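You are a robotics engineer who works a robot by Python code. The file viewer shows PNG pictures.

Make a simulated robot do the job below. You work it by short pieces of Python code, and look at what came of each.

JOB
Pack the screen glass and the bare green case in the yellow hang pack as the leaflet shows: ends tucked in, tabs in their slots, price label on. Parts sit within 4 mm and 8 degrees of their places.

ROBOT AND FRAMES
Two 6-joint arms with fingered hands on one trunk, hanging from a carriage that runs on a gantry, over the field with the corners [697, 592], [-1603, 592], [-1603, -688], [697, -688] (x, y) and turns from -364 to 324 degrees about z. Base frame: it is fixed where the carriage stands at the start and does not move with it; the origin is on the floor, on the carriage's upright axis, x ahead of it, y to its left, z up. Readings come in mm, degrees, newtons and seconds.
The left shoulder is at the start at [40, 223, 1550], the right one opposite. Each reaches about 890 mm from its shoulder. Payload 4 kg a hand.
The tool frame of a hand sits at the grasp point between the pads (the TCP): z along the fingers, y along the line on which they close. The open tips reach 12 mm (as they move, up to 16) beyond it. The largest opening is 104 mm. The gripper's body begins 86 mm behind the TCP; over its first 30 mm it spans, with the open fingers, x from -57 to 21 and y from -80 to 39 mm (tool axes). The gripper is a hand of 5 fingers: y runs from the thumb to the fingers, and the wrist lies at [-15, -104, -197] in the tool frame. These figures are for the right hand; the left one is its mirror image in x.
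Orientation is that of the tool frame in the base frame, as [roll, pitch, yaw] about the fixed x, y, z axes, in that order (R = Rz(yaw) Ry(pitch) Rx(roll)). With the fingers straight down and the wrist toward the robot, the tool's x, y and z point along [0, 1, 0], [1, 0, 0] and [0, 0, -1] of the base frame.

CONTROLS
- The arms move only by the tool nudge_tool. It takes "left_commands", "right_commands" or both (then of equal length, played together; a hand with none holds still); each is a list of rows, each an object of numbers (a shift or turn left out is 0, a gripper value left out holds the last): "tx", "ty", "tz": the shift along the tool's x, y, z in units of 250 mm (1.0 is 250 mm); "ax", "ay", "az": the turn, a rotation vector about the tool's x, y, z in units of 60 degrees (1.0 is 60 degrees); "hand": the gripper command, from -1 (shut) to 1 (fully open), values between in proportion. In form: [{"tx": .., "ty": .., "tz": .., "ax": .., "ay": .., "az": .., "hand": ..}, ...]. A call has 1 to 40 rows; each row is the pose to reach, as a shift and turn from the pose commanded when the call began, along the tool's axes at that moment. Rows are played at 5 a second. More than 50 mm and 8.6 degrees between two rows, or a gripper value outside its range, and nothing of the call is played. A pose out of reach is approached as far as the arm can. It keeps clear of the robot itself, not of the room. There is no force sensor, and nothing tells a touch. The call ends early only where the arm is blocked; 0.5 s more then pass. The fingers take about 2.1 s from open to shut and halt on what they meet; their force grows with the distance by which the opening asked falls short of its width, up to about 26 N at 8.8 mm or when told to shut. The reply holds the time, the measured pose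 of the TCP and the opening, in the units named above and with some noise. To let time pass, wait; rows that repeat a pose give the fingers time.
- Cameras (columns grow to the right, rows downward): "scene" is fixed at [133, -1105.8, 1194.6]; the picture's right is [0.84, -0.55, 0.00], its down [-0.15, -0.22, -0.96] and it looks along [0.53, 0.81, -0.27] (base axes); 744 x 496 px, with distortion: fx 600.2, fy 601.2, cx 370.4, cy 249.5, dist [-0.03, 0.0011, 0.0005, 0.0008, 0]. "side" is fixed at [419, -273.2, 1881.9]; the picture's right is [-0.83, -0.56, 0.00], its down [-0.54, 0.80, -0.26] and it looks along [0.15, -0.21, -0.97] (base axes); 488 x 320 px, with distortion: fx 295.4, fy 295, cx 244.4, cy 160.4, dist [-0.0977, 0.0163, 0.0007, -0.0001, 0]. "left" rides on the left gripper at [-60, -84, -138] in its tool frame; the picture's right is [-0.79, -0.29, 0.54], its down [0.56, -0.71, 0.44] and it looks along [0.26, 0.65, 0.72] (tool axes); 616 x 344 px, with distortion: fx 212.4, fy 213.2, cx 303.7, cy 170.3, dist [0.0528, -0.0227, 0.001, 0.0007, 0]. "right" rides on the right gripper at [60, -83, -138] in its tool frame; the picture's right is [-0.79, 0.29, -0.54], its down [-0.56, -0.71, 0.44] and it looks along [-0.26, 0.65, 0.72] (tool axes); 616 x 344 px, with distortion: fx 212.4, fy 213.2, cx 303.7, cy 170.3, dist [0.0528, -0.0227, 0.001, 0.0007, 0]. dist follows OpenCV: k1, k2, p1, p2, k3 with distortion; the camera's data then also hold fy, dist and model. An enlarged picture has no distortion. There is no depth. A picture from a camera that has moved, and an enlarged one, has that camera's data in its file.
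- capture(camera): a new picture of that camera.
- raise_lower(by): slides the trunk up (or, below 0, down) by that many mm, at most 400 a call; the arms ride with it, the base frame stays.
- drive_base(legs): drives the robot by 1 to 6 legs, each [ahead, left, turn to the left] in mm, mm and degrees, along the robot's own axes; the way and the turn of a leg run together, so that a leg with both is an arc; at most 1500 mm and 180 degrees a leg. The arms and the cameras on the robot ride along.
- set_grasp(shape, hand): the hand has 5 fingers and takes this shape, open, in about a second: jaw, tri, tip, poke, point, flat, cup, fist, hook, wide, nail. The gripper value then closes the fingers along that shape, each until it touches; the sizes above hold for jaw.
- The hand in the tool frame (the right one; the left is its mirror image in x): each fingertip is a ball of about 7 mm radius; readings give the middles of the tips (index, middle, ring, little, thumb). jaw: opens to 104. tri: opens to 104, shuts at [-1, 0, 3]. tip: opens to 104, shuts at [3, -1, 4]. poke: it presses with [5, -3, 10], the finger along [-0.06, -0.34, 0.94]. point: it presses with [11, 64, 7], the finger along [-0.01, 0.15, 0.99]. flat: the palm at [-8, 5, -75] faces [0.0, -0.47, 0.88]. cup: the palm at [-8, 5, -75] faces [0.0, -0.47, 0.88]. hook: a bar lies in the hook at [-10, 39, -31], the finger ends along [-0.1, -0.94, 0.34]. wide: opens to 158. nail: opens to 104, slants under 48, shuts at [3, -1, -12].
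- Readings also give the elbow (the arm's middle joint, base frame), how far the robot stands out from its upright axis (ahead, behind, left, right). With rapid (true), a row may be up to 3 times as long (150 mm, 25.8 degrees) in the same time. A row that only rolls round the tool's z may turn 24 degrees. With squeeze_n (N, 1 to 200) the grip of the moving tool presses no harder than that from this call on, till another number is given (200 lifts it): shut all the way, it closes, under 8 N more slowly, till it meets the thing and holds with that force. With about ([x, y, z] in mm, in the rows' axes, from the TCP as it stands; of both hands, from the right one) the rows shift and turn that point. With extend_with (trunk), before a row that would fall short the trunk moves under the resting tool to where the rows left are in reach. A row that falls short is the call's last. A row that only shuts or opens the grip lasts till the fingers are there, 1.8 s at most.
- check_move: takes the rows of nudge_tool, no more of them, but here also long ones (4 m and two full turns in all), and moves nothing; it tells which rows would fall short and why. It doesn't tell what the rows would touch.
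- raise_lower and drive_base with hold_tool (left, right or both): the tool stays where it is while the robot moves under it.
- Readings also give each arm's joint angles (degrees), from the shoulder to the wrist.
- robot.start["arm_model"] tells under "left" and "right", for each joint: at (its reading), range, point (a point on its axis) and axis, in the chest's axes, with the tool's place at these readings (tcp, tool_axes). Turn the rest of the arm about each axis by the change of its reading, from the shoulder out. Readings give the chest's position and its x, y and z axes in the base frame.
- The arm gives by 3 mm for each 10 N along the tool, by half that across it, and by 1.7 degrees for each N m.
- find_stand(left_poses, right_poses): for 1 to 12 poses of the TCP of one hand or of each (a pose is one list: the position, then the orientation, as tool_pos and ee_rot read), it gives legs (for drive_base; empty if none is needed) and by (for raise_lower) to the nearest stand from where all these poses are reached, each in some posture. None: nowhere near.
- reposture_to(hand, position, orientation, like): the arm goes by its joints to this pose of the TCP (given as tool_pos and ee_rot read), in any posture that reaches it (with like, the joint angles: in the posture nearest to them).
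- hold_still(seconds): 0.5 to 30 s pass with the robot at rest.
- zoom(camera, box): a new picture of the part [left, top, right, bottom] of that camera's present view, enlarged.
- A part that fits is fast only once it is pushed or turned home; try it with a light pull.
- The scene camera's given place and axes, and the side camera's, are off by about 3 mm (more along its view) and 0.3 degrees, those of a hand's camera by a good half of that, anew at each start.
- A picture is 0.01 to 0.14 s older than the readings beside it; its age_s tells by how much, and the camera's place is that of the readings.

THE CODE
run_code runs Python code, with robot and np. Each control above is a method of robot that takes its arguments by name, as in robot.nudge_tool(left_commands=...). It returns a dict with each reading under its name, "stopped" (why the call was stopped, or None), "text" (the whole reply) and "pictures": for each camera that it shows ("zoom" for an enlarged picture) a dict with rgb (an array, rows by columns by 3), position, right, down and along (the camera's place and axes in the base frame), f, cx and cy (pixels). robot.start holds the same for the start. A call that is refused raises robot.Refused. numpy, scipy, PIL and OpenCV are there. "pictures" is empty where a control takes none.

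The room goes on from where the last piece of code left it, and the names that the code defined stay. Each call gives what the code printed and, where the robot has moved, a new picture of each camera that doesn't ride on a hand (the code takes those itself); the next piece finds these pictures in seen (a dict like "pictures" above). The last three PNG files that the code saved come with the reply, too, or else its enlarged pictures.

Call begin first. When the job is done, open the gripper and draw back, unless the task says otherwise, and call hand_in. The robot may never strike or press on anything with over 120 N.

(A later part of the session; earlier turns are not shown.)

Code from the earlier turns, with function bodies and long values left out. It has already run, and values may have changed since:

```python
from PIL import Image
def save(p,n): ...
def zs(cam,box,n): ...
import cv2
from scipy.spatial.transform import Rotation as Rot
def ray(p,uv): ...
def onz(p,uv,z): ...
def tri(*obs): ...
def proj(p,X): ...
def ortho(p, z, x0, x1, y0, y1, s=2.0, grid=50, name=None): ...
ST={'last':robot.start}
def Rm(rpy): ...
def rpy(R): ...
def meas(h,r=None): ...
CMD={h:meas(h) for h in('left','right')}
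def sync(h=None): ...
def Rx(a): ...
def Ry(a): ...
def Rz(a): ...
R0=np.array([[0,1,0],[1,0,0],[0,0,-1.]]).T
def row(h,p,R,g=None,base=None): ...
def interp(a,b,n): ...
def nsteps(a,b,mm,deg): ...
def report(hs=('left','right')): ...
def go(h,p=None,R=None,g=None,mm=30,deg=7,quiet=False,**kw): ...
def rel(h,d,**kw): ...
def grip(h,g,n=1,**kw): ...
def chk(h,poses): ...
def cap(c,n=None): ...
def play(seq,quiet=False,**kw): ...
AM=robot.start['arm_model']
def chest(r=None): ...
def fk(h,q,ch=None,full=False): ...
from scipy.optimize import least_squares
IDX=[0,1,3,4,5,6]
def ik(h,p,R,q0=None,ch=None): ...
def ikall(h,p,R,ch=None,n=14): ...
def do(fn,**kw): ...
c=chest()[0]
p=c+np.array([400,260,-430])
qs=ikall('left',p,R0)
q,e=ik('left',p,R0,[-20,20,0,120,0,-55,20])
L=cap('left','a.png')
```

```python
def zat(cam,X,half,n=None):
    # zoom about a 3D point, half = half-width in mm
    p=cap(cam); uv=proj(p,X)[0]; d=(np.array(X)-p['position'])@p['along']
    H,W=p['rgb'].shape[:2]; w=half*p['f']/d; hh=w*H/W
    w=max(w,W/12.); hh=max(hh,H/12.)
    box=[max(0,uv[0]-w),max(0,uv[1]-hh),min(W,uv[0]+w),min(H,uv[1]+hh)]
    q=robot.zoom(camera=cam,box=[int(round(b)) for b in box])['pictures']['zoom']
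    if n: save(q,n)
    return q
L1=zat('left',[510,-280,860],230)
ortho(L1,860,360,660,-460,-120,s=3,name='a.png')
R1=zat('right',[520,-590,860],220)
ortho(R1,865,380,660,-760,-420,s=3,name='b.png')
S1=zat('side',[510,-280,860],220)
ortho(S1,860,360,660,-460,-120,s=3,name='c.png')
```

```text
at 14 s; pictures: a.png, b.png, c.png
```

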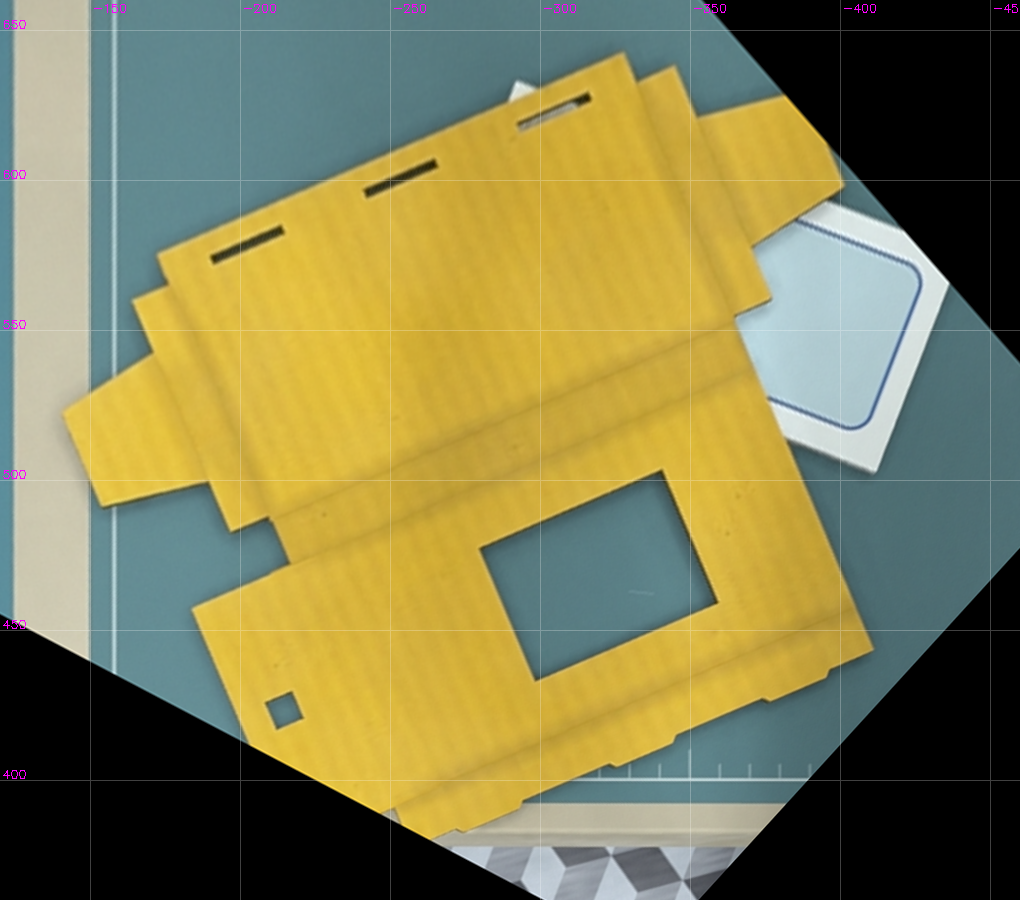

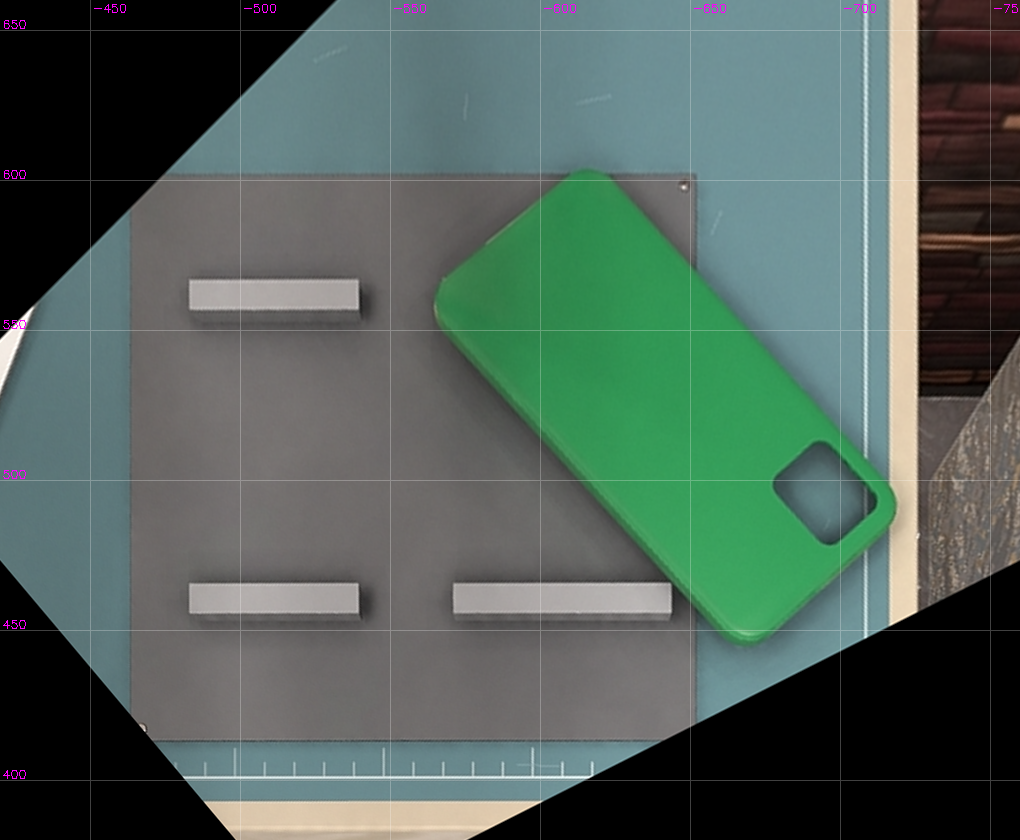

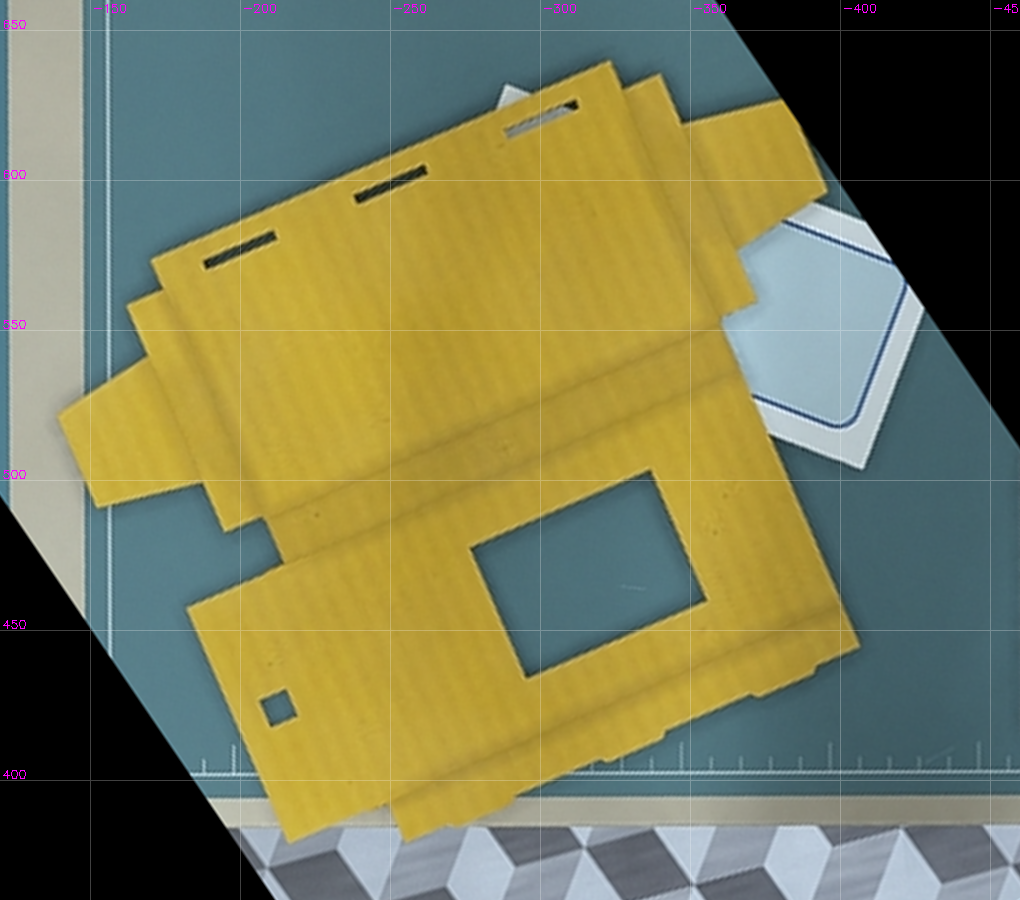

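```python
do('raise_lower',by=-130)
def tile(ims,n,cols=2):
    H=max(i.shape[0] for i in ims);W=max(i.shape[1] for i in ims)
    rows=(len(ims)+cols-1)//cols; T=np.zeros((rows*H,cols*W,3),np.uint8)
    for k,i in enumerate(ims): T[k//cols*H:k//cols*H+i.shape[0],k%cols*W:k%cols*W+i.shape[1]]=i
    Image.fromarray(T).save(n)
ims=[]
for sh,g in (('jaw',None),('tip',-0.5),('nail',-0.4),('nail',-1),('poke',None),('point',None)):
    r=do('set_grasp',shape=sh,hand='right')
    if g is not None: grip('right',g,quiet=True)
    r=ST['last']; print(sh,g,r['right_grip_width'],r['right_fingertips'])
    ims.append(zat('scene',CMD['right'][0]+[0,0,45],130)['rgb'])
tile(ims[:4],'a.png'); tile(ims[4:],'b.png')
```

```text
base [-19.5, -404.7, 0.1] chest [-17.4, -405.4, 1490.2]
jaw None 103.6 [[11.2, 58.1, 3.0], [-10.0, 58.7, 4.6], [-31.2, 58.7, -0.1], [-55.2, 55.2, -18.1], [0.1, -58.8, 1.8]]
tip -0.5 25.9 [[7.2, 13.3, 2.0], [-10.2, -3.4, -49.2], [-25.8, -6.6, -56.4], [-42.9, -9.3, -63.2], [0.8, -16.2, 1.1]]
nail -0.4 30.3 [[8.1, 19.5, -13.1], [-10.6, -3.8, -46.8], [-26.4, -7.3, -56.0], [-42.1, -10.1, -61.9], [0.7, -22.5, -12.9]]
nail -1 0.0 [[5.9, 4.2, -10.7], [-10.6, -3.8, -46.8], [-25.6, -6.3, -55.5], [-42.1, -10.1, -61.9], [1.2, -6.4, -12.1]]
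poke None 0.0 [[6.0, 4.4, 5.0], [-10.5, -4.0, -42.5], [-25.9, -6.9, -50.9], [-41.8, -10.1, -54.2], [10.9, 0.5, -36.8]]
point None 0.0 [[10.9, 63.1, 0.2], [-10.0, -8.3, -51.6], [-25.8, -10.2, -58.0], [-42.3, -11.1, -61.8], [20.2, 33.2, -26.9]]
at 30 s; pictures: scene, side, a.png, b.png
```

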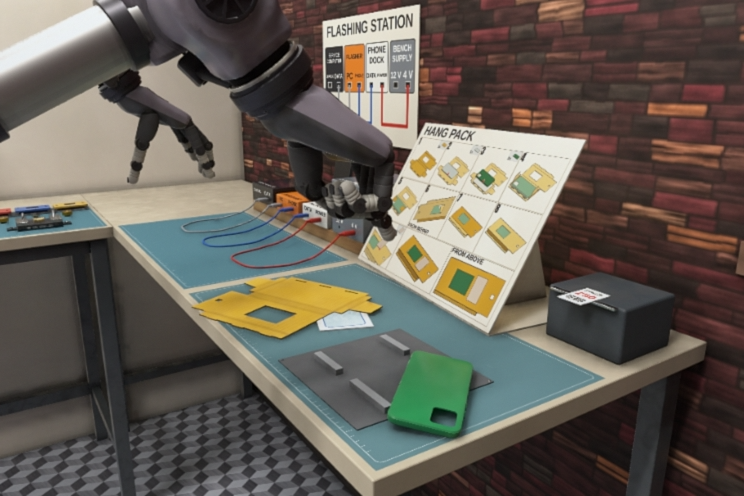

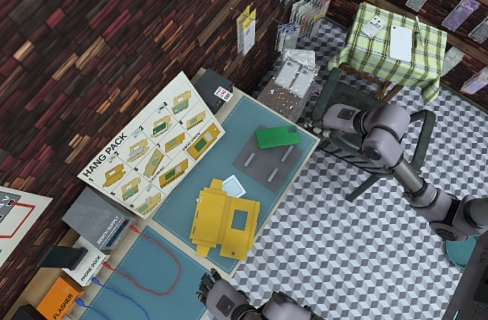

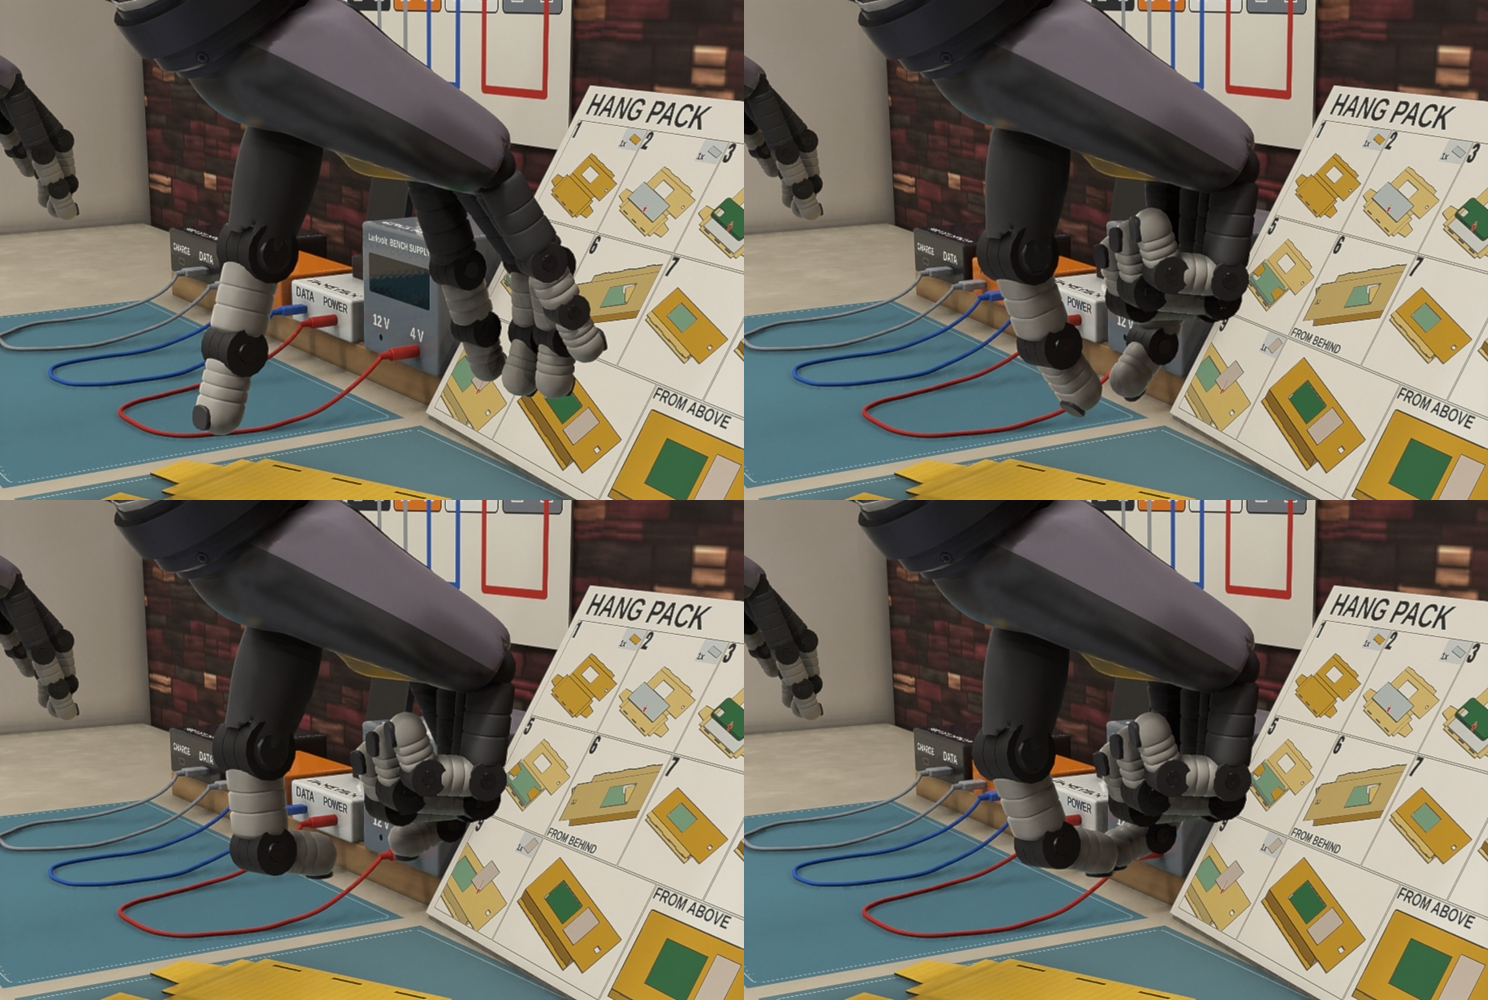

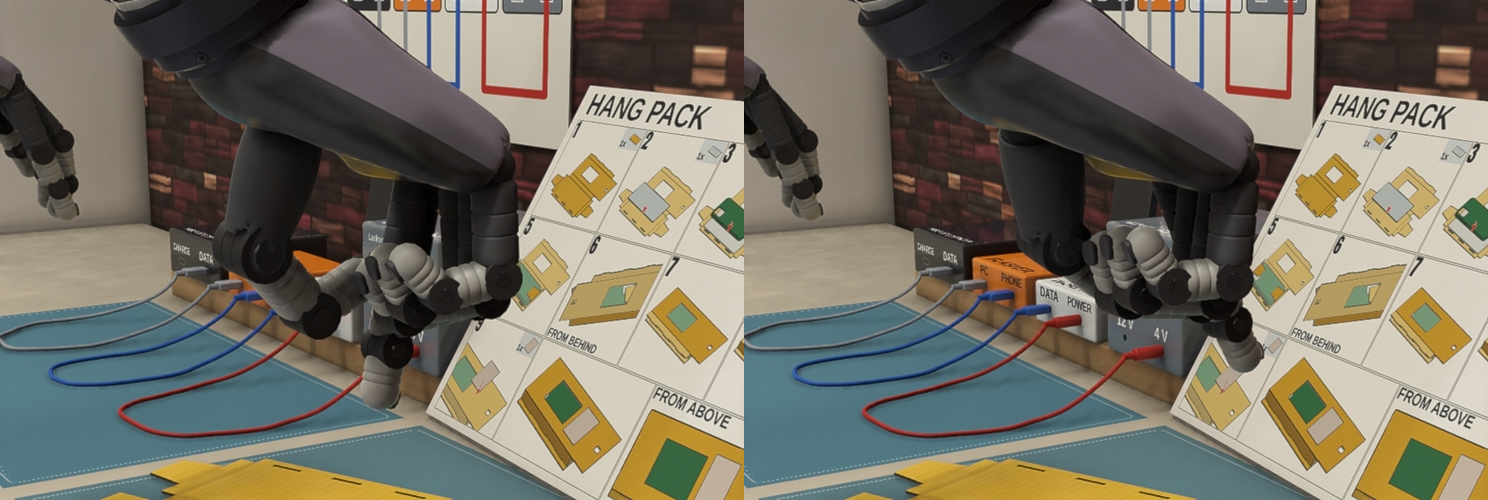

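```python
do('set_grasp',shape='poke',hand='right'); do('set_grasp',shape='poke',hand='left')
def tips(h,r=None):
    r=r or ST['last']; p,R=meas(h,r); return np.array(r[h+'_fingertips'])@R.T+p
np.set_printoptions(precision=2)
def probe(h,d,n,k=0,thr=1.2):
    d=np.array(d,float); u=d/np.linalg.norm(d); t0=np.array(ST['last'][h+'_fingertips'])[k]; e0=None
    for i in range(n):
        rel(h,d,quiet=True)
        want=CMD[h][0]+CMD[h][1]@t0; t=tips(h)[k]; e=(want-t)@u
        if e0 is None: e0=e
        print(i,'cmd',CMD[h][0],'tcp err',meas(h)[0]-CMD[h][0],'tip',t,'loc',np.array(ST['last'][h+'_fingertips'][k]),'lag %.2f'%e)
        if e-e0>thr: return True
    return False
go('right',[620,-440,960],R0)
go('right',[620,-440,876],mm=15)
probe('right',[0,0,-1],14)
```

```text
STOPPED None
right pos [ 422.9 -629.4 1045. ] rpy [-179.9    0.    90. ] err [-197.1 -189.4   85. ] [ 0.   0.1 -0. ] w 0.0 q [ -4. -12.   0. 117.  -9. -76.  -6.]
Traceback (most recent call last):
  File "code13", line 15, in <module>
    go('right',[620,-440,960],R0)
    ~~^^^^^^^^^^^^^^^^^^^^^^^^^^^
  File "code7", line 50, in go
    return play({h:[(a,c,g) for a,c in s]},quiet=quiet,**kw)
  File "code8", line 15, in play
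    raise RuntimeError('stopped')
RuntimeError: stopped
at 34 s; pictures: scene, side
```

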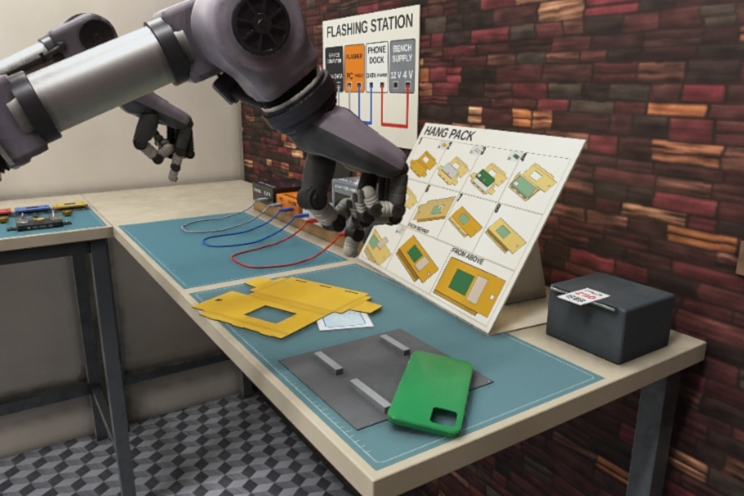

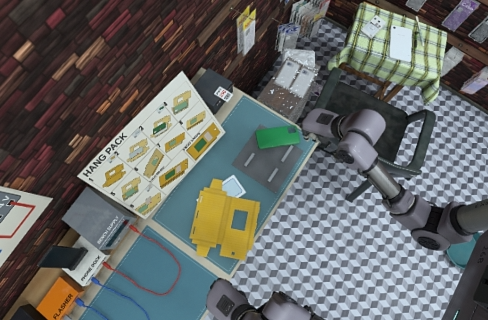

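```python
print([l for l in ST['last']['text'].split('\n') if 'reach' in l])
np.set_printoptions(precision=0)
for cz in (1490,1380,1280):
  ch=(np.array([0,0,cz]),np.eye(3))
  for (x,y) in ((450,0),(550,0),(550,-150),(450,-150)):
    s=''
    for yaw in (-20,0,20,40,60,90):
        q,e=ik('right',np.array([x,y,870.]),Rz(yaw)@R0,[0,10,0,90,10,-55,-20],ch)
        s+=' | %d:'%yaw+(str(q[IDX]) if e<1 else ' -')
    print(cz,x,y,s)
np.set_printoptions(precision=2)
```

```text
["right hand out of reach, approached as far as the arm can: row 3 (row 3: the arm would meet the robot's body; short by 30.0 mm and 0.0 degrees)"]
1490 450 0  | -20: - | 0: - | 20: - | 40: - | 60:[  8. -22.  72.  11. -61. -64.] | 90:[ 18. -19.  60.  20. -76. -89.]
1490 550 0  | -20: - | 0: - | 20: - | 40:[ 23. -21.  48.   3. -42. -39.] | 60:[ 31. -17.  40.  19. -50. -63.] | 90: -
1490 550 -150  | -20:[ 15. -15.  53. -44. -39.  47.] | 0:[ 14. -13.  60. -20. -38.  11.] | 20:[ 15.  -9.  63.   4. -44. -23.] | 40:[ 19.  -6.  61.  22. -53. -49.] | 60:[ 27.  -3.  51.  33. -62. -71.] | 90: -
1490 450 -150  | -20:[ -3. -19.  75. -44. -40.  39.] | 0:[ -4. -17.  81. -19. -41.   4.] | 20:[ -2. -12.  85.   3. -48. -26.] | 40:[  1.  -7.  85.  19. -58. -48.] | 60:[  6.  -4.  80.  30. -69. -67.] | 90:[ 16.  -2.  68.  35. -85. -93.]
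1380 450 0  | -20: - | 0: - | 20: - | 40: - | 60: - | 90: -
1380 550 0  | -20: - | 0: - | 20: - | 40: - | 60:[ 23. -22.  70.  10. -73. -56.] | 90:[ 35. -18.  55.  22. -85. -81.]
1380 550 -150  | -20:[ 12. -21.  79. -37. -58.  29.] | 0:[ 11. -17.  84. -18. -59.   2.] | 20:[ 13. -12.  87.   0. -65. -21.] | 40:[ 16.  -7.  85.  16. -72. -41.] | 60:[ 22.  -4.  79.  28. -81. -59.] | 90:[ 32.  -2.  63.  35. -94. -86.]
1380 450 -150  | -20: - | 0: - | 20:[ -3. -17. 106.  -1. -68. -26.] | 40:[ -0. -10. 105.  14. -77. -42.] | 60:[  5.  -5. 102.  26. -87. -57.] | 90:[  13.   -3.   92.   35. -102.  -81.]
1280 450 0  | -20: - | 0: - | 20: - | 40: - | 60: - | 90: -
1280 550 0  | -20: - | 0: - | 20: - | 40: - | 60: - | 90:[  35.  -21.   73.   19. -101.  -74.]
1280 550 -150  | -20: - | 0:[ 15. -21.  98. -20. -75.  -3.] | 20:[ 17. -15. 100.  -3. -82. -21.] | 40:[ 20.  -9.  99.  14. -89. -36.] | 60:[ 24.  -5.  94.  27. -96. -51.] | 90:[  33.   -2.   80.   37. -108.  -75.]
1280 450 -150  | -20: - | 0: - | 20:[  2. -22. 119.  -7. -86. -28.] | 40:[  5. -14. 119.  10. -95. -39.] | 60:[   9.   -7.  116.   25. -103.  -50.] | 90: -
at 34 s; pictures: none, as the robot has not moved
```

```python
def ori(h,yaw=0,pitch=0,lean=0):
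    # yaw: inward positive; pitch: fingers swing forward (wrist lower/back); lean: wrist swings outward
    s=1 if h=='right' else -1
    return Rz(s*yaw)@Rx(s*lean)@Ry(-pitch)@R0
print(ori('right',0,30)[:,2],ori('right',0,0,30)[:,2])
np.set_printoptions(precision=0)
for cz in (1490,1400):
  ch=(np.array([0,0,cz]),np.eye(3))
  for (x,y) in ((500,0),(500,-80),(580,0)):
   for pitch,lean in((0,0),(25,0),(0,25)):
    s=''
    for yaw in (0,30,60,90):
        q,e=ik('right',np.array([x,y,870.]),ori('right',yaw,pitch,lean),[0,10,0,90,10,-55,-20],ch)
        s+=' | %d:'%yaw+(str(q[IDX]) if e<1 else ' -')
    print(cz,x,y,pitch,lean,s)
for cz in (1490,1400):
  ch=(np.array([0,0,cz]),np.eye(3))
  for (x,y) in ((500,0),(500,-80)):
    for yaw in (-30,0,30,60,90):
        print(cz,x,y,yaw,[q[IDX] for q in ikall('right',[x,y,870],ori('right',yaw),ch,n=12)])
np.set_printoptions(precision=2)
```

```text
[ 0.5   0.   -0.87] [ 0.    0.5  -0.87]
1490 500 0 0 0  | 0: - | 30: - | 60:[ 18. -20.  59.  14. -57. -63.] | 90:[ 31. -16.  40.  24. -69. -90.]
1490 500 0 25 0  | 0:[  -2.  -19.   72.  127.   11. -145.] | 30:[  1. -20.  72.  37. -25. -66.] | 60:[ 13. -10.  62.  56. -53. -87.] | 90: -
1490 500 0 0 25  | 0:[  7. -22.  66.   2. -35.   2.] | 30:[ 18. -15.  58.  27. -54. -32.] | 60: - | 90: -
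1490 500 -80 0 0  | 0:[  6. -22.  65. -33. -36.  15.] | 30:[  8. -17.  71.   3. -48. -34.] | 60:[ 16. -11.  66.  23. -63. -66.] | 90:[ 28.  -9.  48.  30. -76. -93.]
1490 500 -80 25 0  | 0:[  -3.  -10.   60. -138.   -6.  129.] | 30:[ -0. -10.  77.  45. -30. -65.] | 60:[ 12.  -1.  64.  64. -57. -88.] | 90: -
1490 500 -80 0 25  | 0:[  5. -13.  73.  14. -41.  -2.] | 30:[ 16.  -6.  63.  36. -59. -34.] | 60:[ 43.  -4.  18.  45. -66. -70.] | 90: -
1490 580 0 0 0  | 0:[ 29. -23.  25. -57. -27.  50.] | 30:[ 30. -21.  35.  -6. -32. -21.] | 60: - | 90: -
1490 580 0 25 0  | 0:[  15.  -18.   54.  112.   13. -126.] | 30:[ 18. -16.  52.  44. -20. -68.] | 60: - | 90: -
1490 580 0 0 25  | 0:[ 25. -18.  42.   5. -28.   7.] | 30: - | 60: - | 90: -
1400 500 0 0 0  | 0: - | 30: - | 60: - | 90:[ 24. -20.  67.  18. -88. -82.]
1400 500 0 25 0  | 0: - | 30: - | 60:[  7. -14.  85.  43. -64. -72.] | 90:[ 25.  -8.  63.  54. -85. -90.]
1400 500 0 0 25  | 0: - | 30:[ 13. -19.  80.  19. -70. -24.] | 60:[ 28. -14.  61.  31. -84. -47.] | 90: -
1400 500 -80 0 0  | 0: - | 30:[  6. -21.  90.  -2. -64. -33.] | 60:[ 13. -14.  85.  18. -79. -59.] | 90:[ 23. -11.  73.  27. -93. -84.]
1400 500 -80 25 0  | 0: - | 30:[ -5. -15.  97.  28. -43. -51.] | 60:[  7.  -2.  88.  54. -66. -70.] | 90:[ 24.   1.  64.  63. -89. -92.]
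1400 500 -80 0 25  | 0:[  2. -17.  92.   7. -58.   2.] | 30:[ 12.  -8.  84.  30. -74. -24.] | 60:[ 26.  -6.  65.  38. -89. -49.] | 90:[ 50.  -8.  21.  35. -91. -80.]
1400 580 0 0 0  | 0: - | 30: - | 60:[ 30. -19.  57.  14. -66. -56.] | 90:[ 48. -16.  29.  27. -72. -86.]
1400 580 0 25 0  | 0: - | 30:[ 10. -22.  75.  19. -34. -48.] | 60:[ 22. -11.  65.  48. -59. -74.] | 90: -
1400 580 0 0 25  | 0:[ 18. -22.  68.  -1. -48.   8.] | 30:[ 29. -15.  57.  25. -62. -24.] | 60: - | 90: -
1490 500 0 -30 []
1490 500 0 0 []
1490 500 0 30 []
1490 500 0 60 [array([  19.,   -8.,   49., -149.,   51.,  105.]), array([ 18., -20.,  59.,  14., -57., -63.])]
1490 500 0 90 [array([  34.,   -6.,   23., -143.,   61.,   74.]), array([ 31., -16.,  40.,  24., -69., -90.])]
1490 500 -80 -30 []
1490 500 -80 0 [array([  6., -22.,  65., -33., -36.,  15.])]
1490 500 -80 30 [array([   9.,   -2.,   66., -158.,   44.,  138.]), array([  8., -17.,  71.,   3., -48., -34.])]
1490 500 -80 60 [array([  17.,    0.,   52., -140.,   56.,  101.]), array([ 16., -11.,  66.,  23., -63., -66.])]
1490 500 -80 90 [array([  30.,    1.,   31., -139.,   68.,   71.]), array([ 28.,  -9.,  48.,  30., -76., -93.])]
1400 500 0 -30 []
1400 500 0 0 []
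1400 500 0 30 []
1400 500 0 60 [array([  15.,   -9.,   72., -156.,   69.,  116.])]
1400 500 0 90 [array([  25.,   -7.,   56., -149.,   81.,   88.]), array([ 24., -20.,  67.,  18., -88., -82.])]
1400 500 -80 -30 []
1400 500 -80 0 []
1400 500 -80 30 [array([   6.,   -3.,   86., -163.,   61.,  145.]), array([  6., -21.,  90.,  -2., -64., -33.])]
1400 500 -80 60 [array([  14.,    1.,   74., -146.,   71.,  113.]), array([ 13., -14.,  85.,  18., -79., -59.])]
1400 500 -80 90 [array([  24.,    1.,   59., -142.,   85.,   85.]), array([ 23., -11.,  73.,  27., -93., -84.])]
at 34 s; pictures: none, as the robot has not moved
```

```python
def loc(h,k=0): return np.array(ST['last'][h+'_fingertips'][k],float)
def preview(h,poses,q0=None):
    q=np.array(ST['last'][h+'_joint angles'] if q0 is None else q0,float); cur=CMD[h]; worst=0; q2=99
    for b in poses:
        for p,R in interp(cur,b,nsteps(cur,b,40,12)):
            q,e=ik(h,p,R,q); worst=max(worst,e); q2=min(q2,q[1])
        cur=(np.array(b[0],float),b[1]); print('  ->',q.round(0),'err %.1f minq2 %.0f'%(worst,q2))
    return worst<1 and q2>-11.5
def tp(h,P,R,t=None):
    t=loc(h) if t is None else np.array(t,float); return (np.array(P,float)-R@t,R)
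RR=ori('right',55,20); RL=ori('left',55,20)
go('right',[420,-680,1045],ori('right',30,10))
go('right',[430,-660,1020],RR)
go('left',[430,-150,1020],RL)
do('drive_base',legs=[[50,0,0]])
print(preview('right',[tp('right',[620,-450,960],RR),tp('right',[620,-450,870],RR)]))
print(preview('left',[tp('left',[620,-190,960],RL),tp('left',[620,-190,870],RL)]))
```

```text
right pos [ 420.1 -679.9 1044.8] rpy [169.9  -0.2 120.1] err [ 0.1  0.1 -0.2] [0.22 0.01 0.1 ] w 0.0 q [-10.  20.   0. 120.  37. -64. -21.]
right pos [ 429.1 -660.6 1018.1] rpy [160.1   0.2 145.1] err [-0.9 -0.6 -1.9] [-0.2  -0.11  0.1 ] w 0.0 q [ -5.  28.   0. 107.  72. -62. -55.]
left pos [ 429.6 -151.5 1021.2] rpy [160.1   0.   35. ] err [-0.4 -1.5  1.2] [0.08 0.06 0.  ] w 0.4 q [ -5.  28.   0. 107.  72. -62. -54.]
base [33.4, -407.5, -0.2] chest [31.4, -405.7, 1490.4]
  -> [ 22.  -8.   0.  68.  42. -59. -66.] err 0.0 minq2 -8
  -> [ 35.  -5.   0.  31.  61. -45. -91.] err 0.0 minq2 -8
True
  -> [ 24.  12.   0.  65.  64. -65. -73.] err 0.0 minq2 12
  -> [  40.   11.    0.   21.   76.  -55. -104.] err 7.8 minq2 11
False
at 40 s; pictures: scene, side
```

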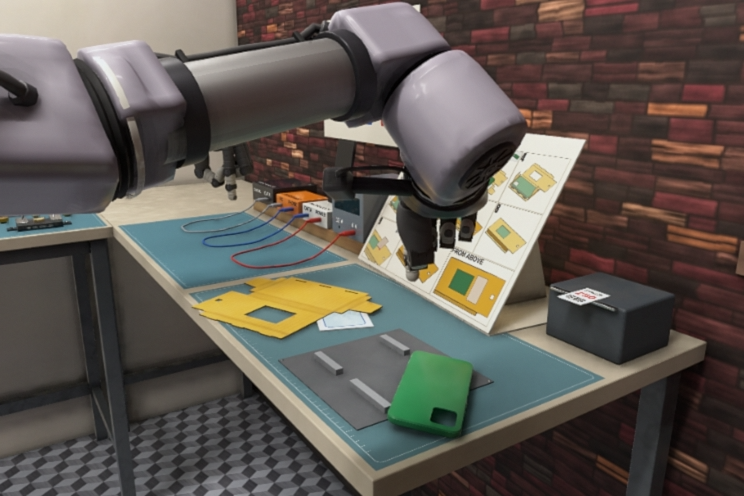

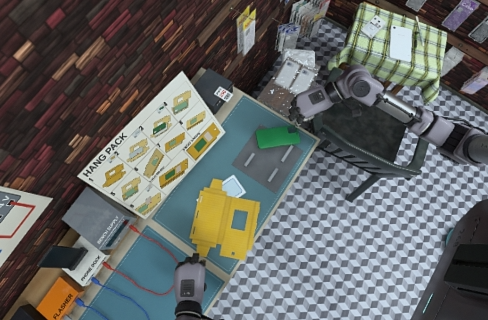

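```python
def go(h,p=None,R=None,g=None,mm=30,deg=7,quiet=False,settle=1,**kw):
    b=(CMD[h][0] if p is None else np.array(p,float),CMD[h][1] if R is None else R)
    s=interp(CMD[h],b,nsteps(CMD[h],b,mm,deg)); s+= [s[-1]]*settle
    return play({h:[(a,c,g) for a,c in s]},quiet=quiet,**kw)
print(ST['last']['right_elbow'])
do('drive_base',legs=[[0,80,0]])
do('raise_lower',by=-30)
preview('right',[tp('right',[610,-447,960],RR),tp('right',[610,-447,870],RR)])
go('right',*tp('right',[610,-447,950],RR))
go('right',*tp('right',[610,-447,870],RR),mm=15,settle=2)
probe('right',[0,0,-1],14)
```

```text
[76.1, -789.0, 1182.7]
base [32.3, -326.2, 0.1] chest [31.6, -325.1, 1490.5]
base [32.3, -325.9, 0.1] chest [31.0, -324.3, 1462.7]
  -> [ 20.   1.   0.  78.  50. -66. -63.] err 0.0 minq2 1
  -> [ 25.   1.   0.  54.  59. -55. -81.] err 0.0 minq2 1
right pos [ 612.6 -451.5  951.6] rpy [160.2   0.  145.1] err [-0.43 -0.98 -0.96] [-0.16  0.11  0.1 ] w 0.0 q [ 20.   1.   0.  76.  50. -65. -64.]
right pos [ 611.9 -451.6  871.3] rpy [160.2   0.1 145. ] err [-1.13 -1.08 -1.26] [-0.22  0.03 -0.  ] w 0.0 q [ 25.   1.   0.  54.  58. -55. -80.]
0 cmd [ 613.03 -450.52  871.56] tcp err [-0.13 -0.38 -0.46] tip [ 609.87 -447.39  868.53] loc [4.5 0.2 2.8] lag -0.47
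1 cmd [ 613.03 -450.52  870.56] tcp err [-0.83 -1.58 -1.06] tip [ 609.17 -448.59  866.93] loc [4.5 0.2 2.8] lag -1.07
2 cmd [ 613.03 -450.52  869.56] tcp err [-0.03 -1.08  0.54] tip [ 608.36 -448.47  867.72] loc [ 5.6 -0.9  2.2] lag 0.72
3 cmd [ 613.03 -450.52  868.56] tcp err [ 0.37 -0.88  1.84] tip [ 608.76 -448.27  868.02] loc [ 5.6 -0.9  2.2] lag 2.02
at 49 s; pictures: scene, side
```

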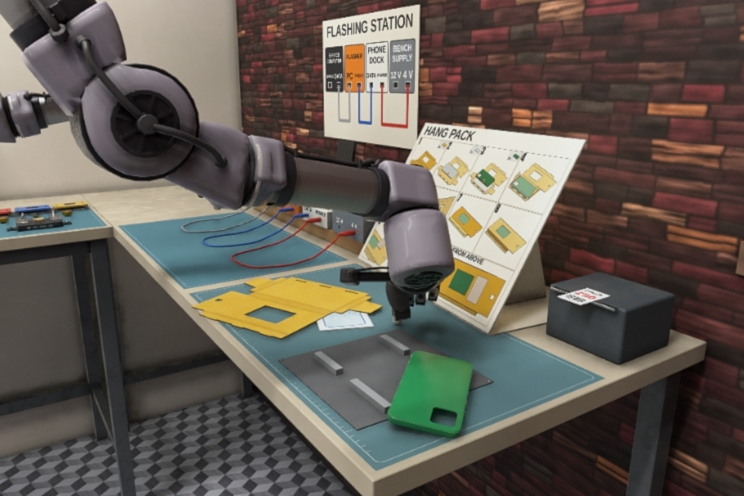

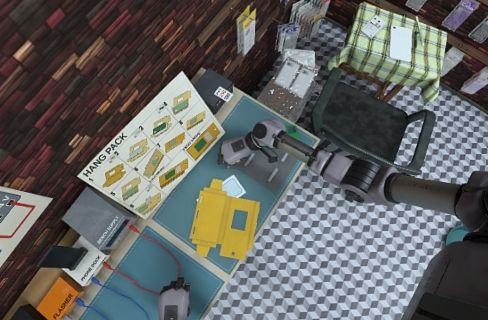

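```python
def mark(p,pts,n=None,col=(255,0,0),r=3,im=None):
    im=np.ascontiguousarray(p['rgb'].copy()) if im is None else im
    for u,v in proj(p,pts):
        if abs(u)<5000 and abs(v)<5000: cv2.circle(im,(int(round(u)),int(round(v))),r,col,1)
    if n: Image.fromarray(im).save(n)
    return im
t=tips('right')[0]
p=zat('scene',t+[0,0,15],60); mark(p,[t,t-[0,0,7],t-[0,0,12]],'a.png')
p=zat('right',t,60); mark(p,[t,t-[0,0,7],t-[0,0,12]],'b.png')
for i in range(3):
    do('hold_still',seconds=0.5); print(meas('right')[0]-CMD['right'][0],loc('right'),tips('right')[0])
```

```text
[ 0.47 -0.78  2.04] [ 5.6 -0.9  2.2] [ 608.85 -448.17  868.22]
[ 0.37 -0.88  2.04] [ 5.6 -0.9  2.2] [ 608.75 -448.27  868.22]
[ 0.37 -0.88  2.04] [ 5.6 -0.9  2.2] [ 608.75 -448.27  868.22]
at 50 s; pictures: scene, side, a.png, b.png
```

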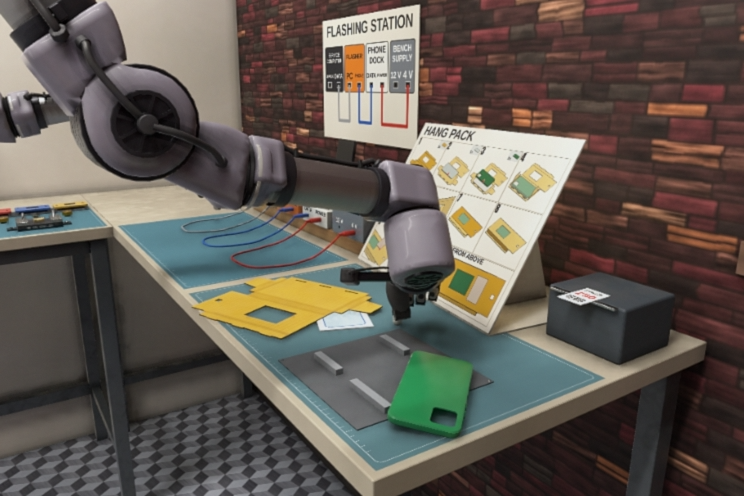

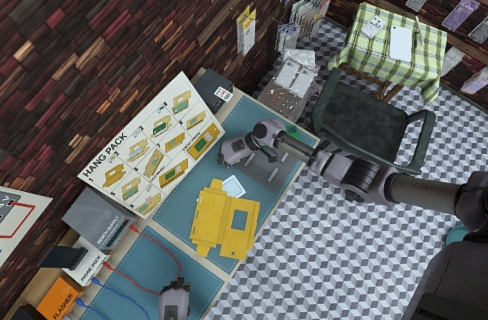

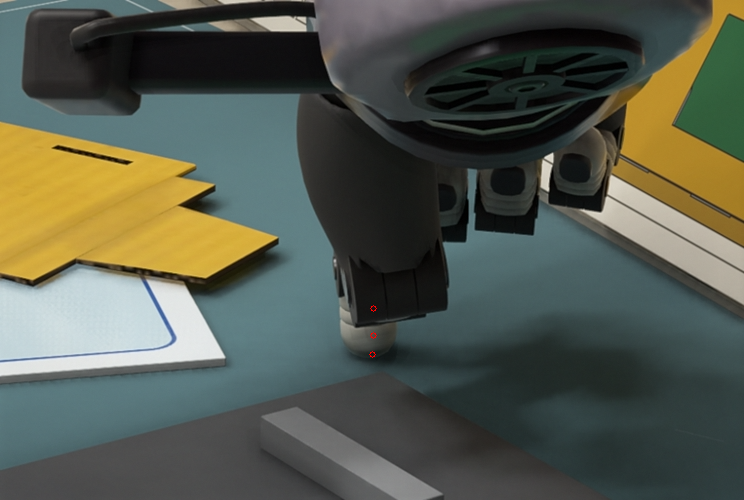

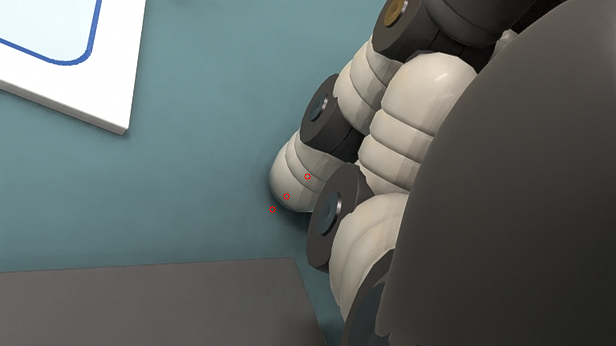

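```python
V=[]
Pg=np.array([575,-435,858.]); Pj=np.array([603,-463,858.])
mid=(Pg+Pj)/2
rel('right',[0,0,20],mm=10); V.append(zat('right',mid,55))
rel('right',[-40,-60,20]); V.append(zat('right',mid,55))
rel('right',[10,120,40]); V.append(zat('right',mid,55))
V.append(zat('left',mid,55))
tile([mark(p,[Pg,Pj]) for p in V],'a.png')
```

```text
right pos [ 612.6 -451.   886. ] rpy [160.2   0.2 145. ] err [-0.43 -0.48 -2.56] [-0.28 -0.05 -0.  ] w 0.0 q [ 23.   1.   0.  59.  56. -57. -76.]
right pos [ 572.5 -510.6  907.3] rpy [160.2   0.2 145. ] err [-0.53 -0.08 -1.26] [-0.28 -0.05 -0.  ] w 0.0 q [ 14.   9.   0.  75.  61. -63. -71.]
right pos [ 582.5 -391.8  945.5] rpy [160.2   0.2 145. ] err [-0.53 -1.28 -3.06] [-0.28 -0.05 -0.  ] w 0.0 q [ 14.  -8.   0.  82.  41. -64. -63.]
at 54 s; pictures: scene, side, a.png
```

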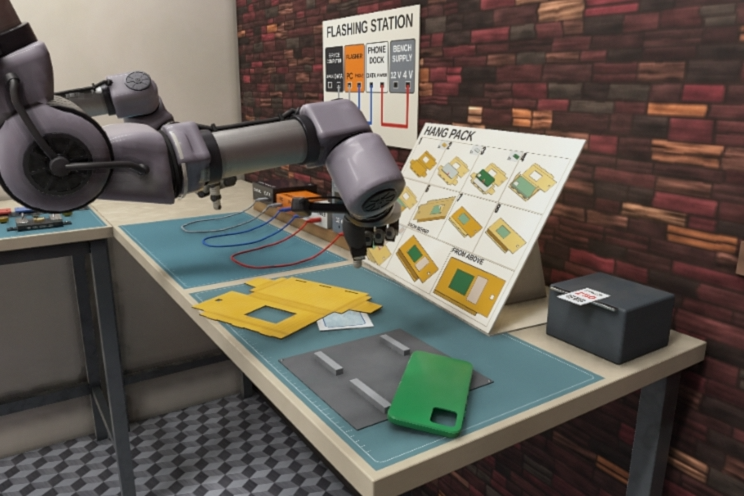

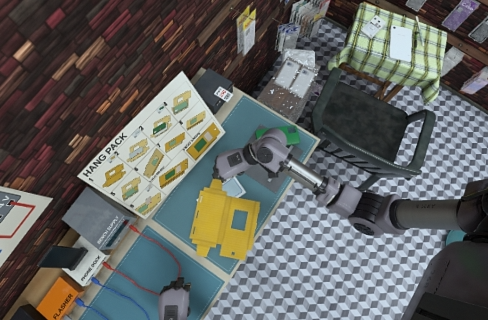

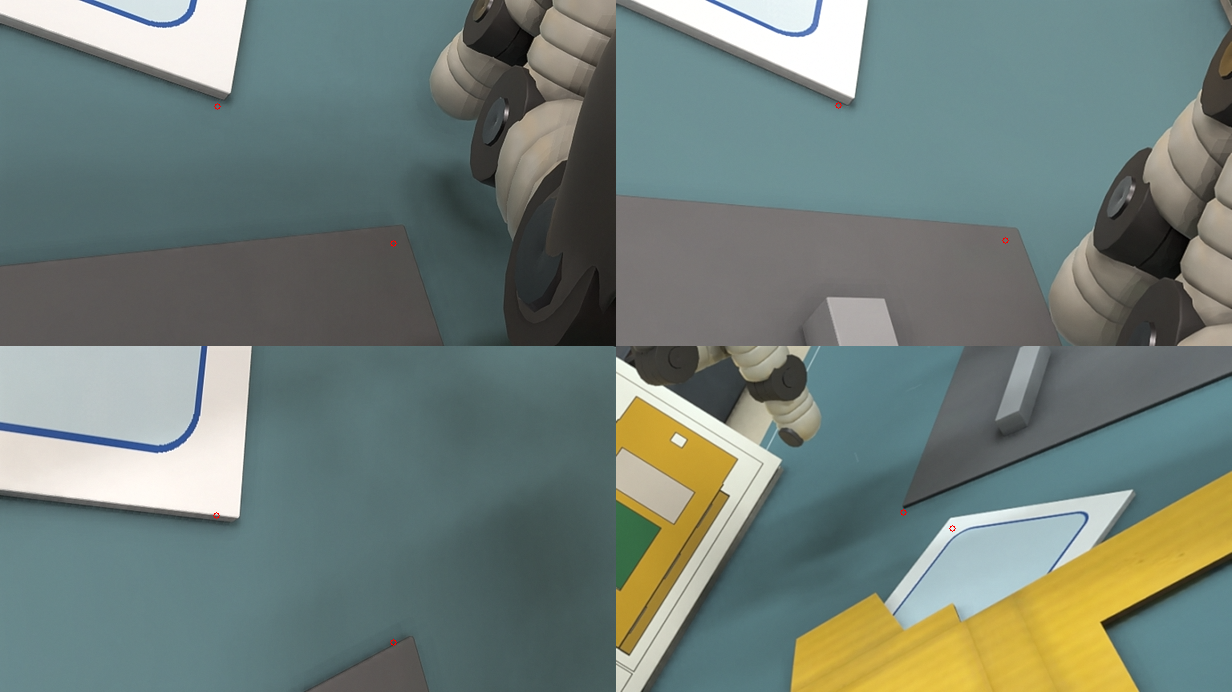

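```python
g=[(231,94),(855-616,98),(239,517-346),(949-616,518-346)]
j=[(403,225),(1017-616,228),(413,636-346),(904-616,506-346)]
for pts in (g,j):
    print(tri(*zip(V,pts)), tri(*list(zip(V,pts))[:3]))
print(ST['last']['right_tool_pos'],CMD['right'][0])
for i in range(3):
    do('hold_still',seconds=0.5); print(meas('right')[0]-CMD['right'][0],loc('right'),ST['last']['chest position'])
```

```text
(array([ 575.35, -436.56,  862.42]), [1.0, 0.4, 1.1, 1.1]) (array([ 575.16, -436.91,  863.32]), [1.0, 0.7, 0.7])
(array([ 602.71, -462.83,  861.81]), [1.2, 0.5, 1.6, 2.0]) (array([ 602.73, -463.01,  862.83]), [1.1, 0.7, 1.0])
[582.5, -391.8, 945.5] [ 583.03 -390.52  948.56]
[-0.43 -1.18 -2.96] [ 5.6 -0.9  2.2] [31.0, -324.3, 1462.7]
[-0.53 -1.28 -3.06] [ 5.6 -0.9  2.2] [31.0, -324.3, 1462.7]
[-0.53 -1.28 -3.06] [ 5.6 -0.9  2.2] [31.0, -324.3, 1462.7]
at 55 s; pictures: scene, side
```

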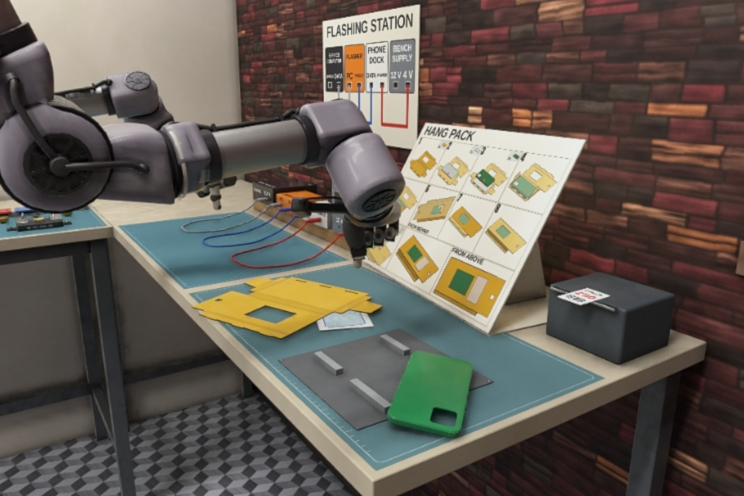

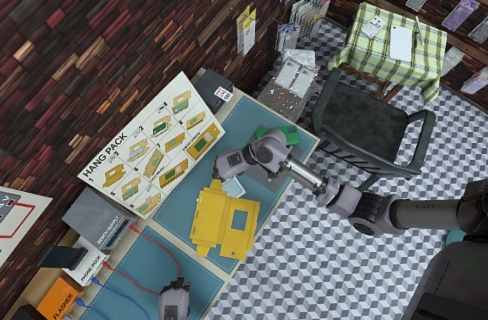

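```python
ZT=860.0
go('right',[560,-600,1000],RR)
go('left',[520,-120,1060],ori('left',40,0))
p=cap('left','b.png')
L2=zat('left',[510,-280,862],215,'c.png')
im=ortho(L2,863,360,660,-460,-120,s=3,name='a.png')
```

```text
right pos [ 561.9 -601.3  999.2] rpy [160.1   0.  145.2] err [ 1.9 -1.3 -0.8] [-0.08  0.06  0.2 ] w 0.0 q [ 11.  24.   0.  90.  72. -69. -60.]
left pos [ 519.1 -120.5 1063.1] rpy [180.   0.  50.] err [-0.9 -0.5  3.1] [-0. -0. -0.] w 0.4 q [ 10.   1.   0. 114.  24. -94. -32.]
at 59 s; pictures: scene, side, b.png, c.png, a.png
```

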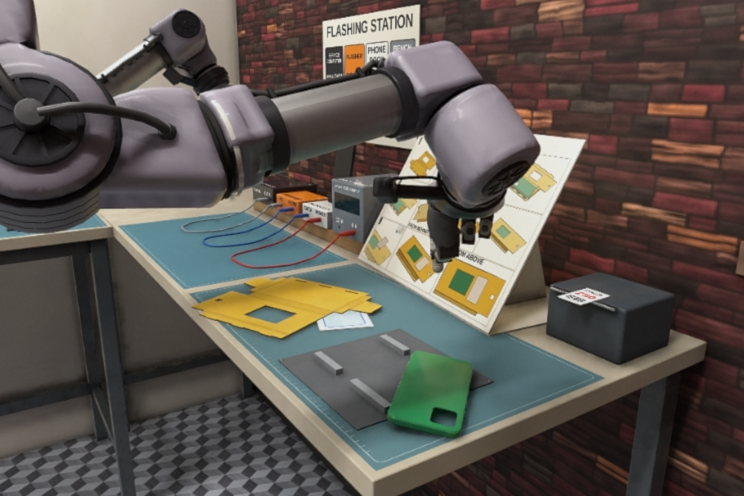

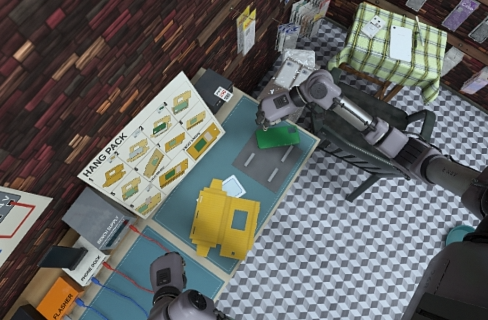

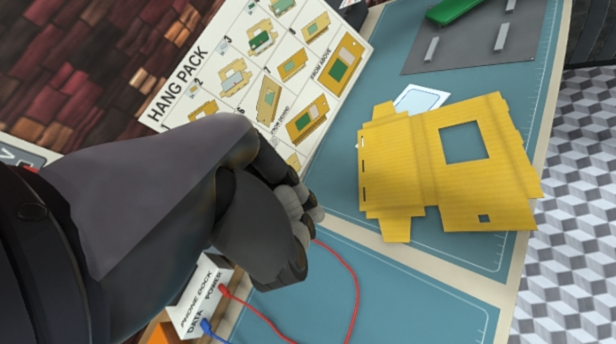

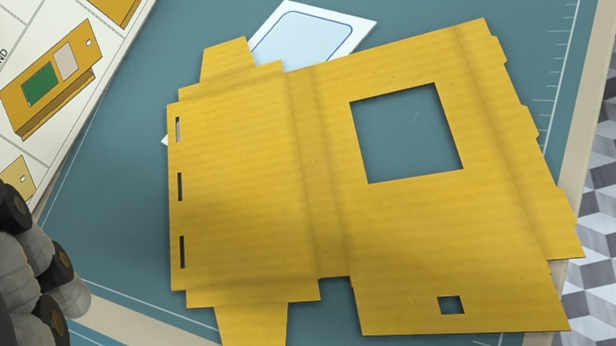

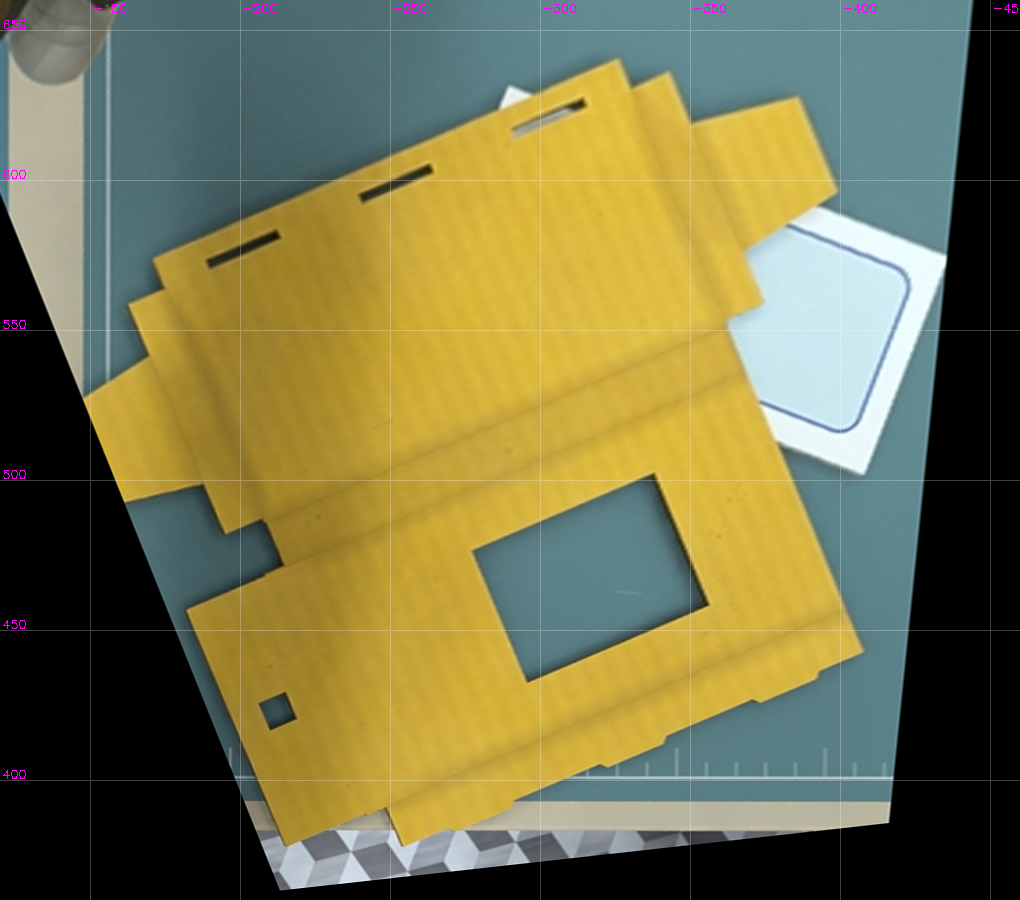

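```python
def o2w(c,r,x1,y1,s): return np.array([x1-r/s,y1-c/s])
P=dict(b1=(153,259),b2=(619,58),w2a=(631,88),w2b=(669,71),t2a=(692,124),t2b=(799,96),t2c=(838,191),t2d=(745,251),w2c=(765,302),w2d=(728,318),fr=(864,652),fl=(402,847),fl0=(386,808),h1=(286,847),h2=(186,610),s1=(284,566),s0=(265,519),w1c=(225,535),t1d=(204,485),t1a=(150,356),w1b=(128,304),
 wa=(472,551),wb=(655,473),wc=(710,605),wd=(527,683),ha=(258,703),hc=(297,719),sl1a=(206,261),sl1c=(281,238),sl2a=(359,195),sl2c=(434,172),sl3c=(586,106),tb1=(761,703),tb2=(817,679),c1=(737,376),c2=(848,612))
W={k:o2w(*v,660,-120,3) for k,v in P.items()}
eu=W['b1']-W['b2']; eu/=np.linalg.norm(eu); ev=np.array([eu[1],-eu[0]])
O=(W['b1']+W['b2'])/2-96*ev
print(O,eu,ev,np.degrees(np.arctan2(ev[1],ev[0])))
for k,v in W.items(): print(k,np.array([(v-O)@ev,(v-O)@eu]).round(1),end='; ')
```

```text
[ 519.02 -286.69] [-0.4   0.92] [0.92 0.4 ] 23.332008646530653
b1 [96.  84.6]; b2 [ 96.  -84.6]; w2a [ 85.2 -84.3]; w2b [ 85.4 -98.2]; t2a [ 66.2 -98.2]; t2b [  60.6 -134.7]; t2c [  26.4 -134.1]; t2d [ 20.3 -97.7]; w2c [  2.  -97.1]; w2d [  2.  -83.6]; fr [-118.2  -81.2]; fl [-116.8   86. ]; fl0 [-102.8   85.7]; h1 [-101.5  121.5]; h2 [-15.8 120.8]; s1 [-15.3  85. ]; s0 [ 1.6 84.6]; w1c [ 2. 99.]; t1d [20.1 98.8]; t1a [66.7 98.3]; w1b [85.5 98.2]; wa [-35.5  25.5]; wb [-35.8 -40.8]; wc [-83.4 -40.2]; wd [-83.2  26.1]; ha [-53.8 111.1]; hc [-63.8 101.2]; sl1a [88.4 68.6]; sl1c [85.5 42.6]; sl2a [88.4 13.1]; sl2c [ 85.5 -12.9]; sl3c [ 85.7 -68.1]; tb1 [-120.2  -42.9]; tb2 [-120.2  -63.2]; c1 [-16.9 -78.7]; c2 [-103.8  -81.5];
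at 59 s; pictures: none, as the robot has not moved
```

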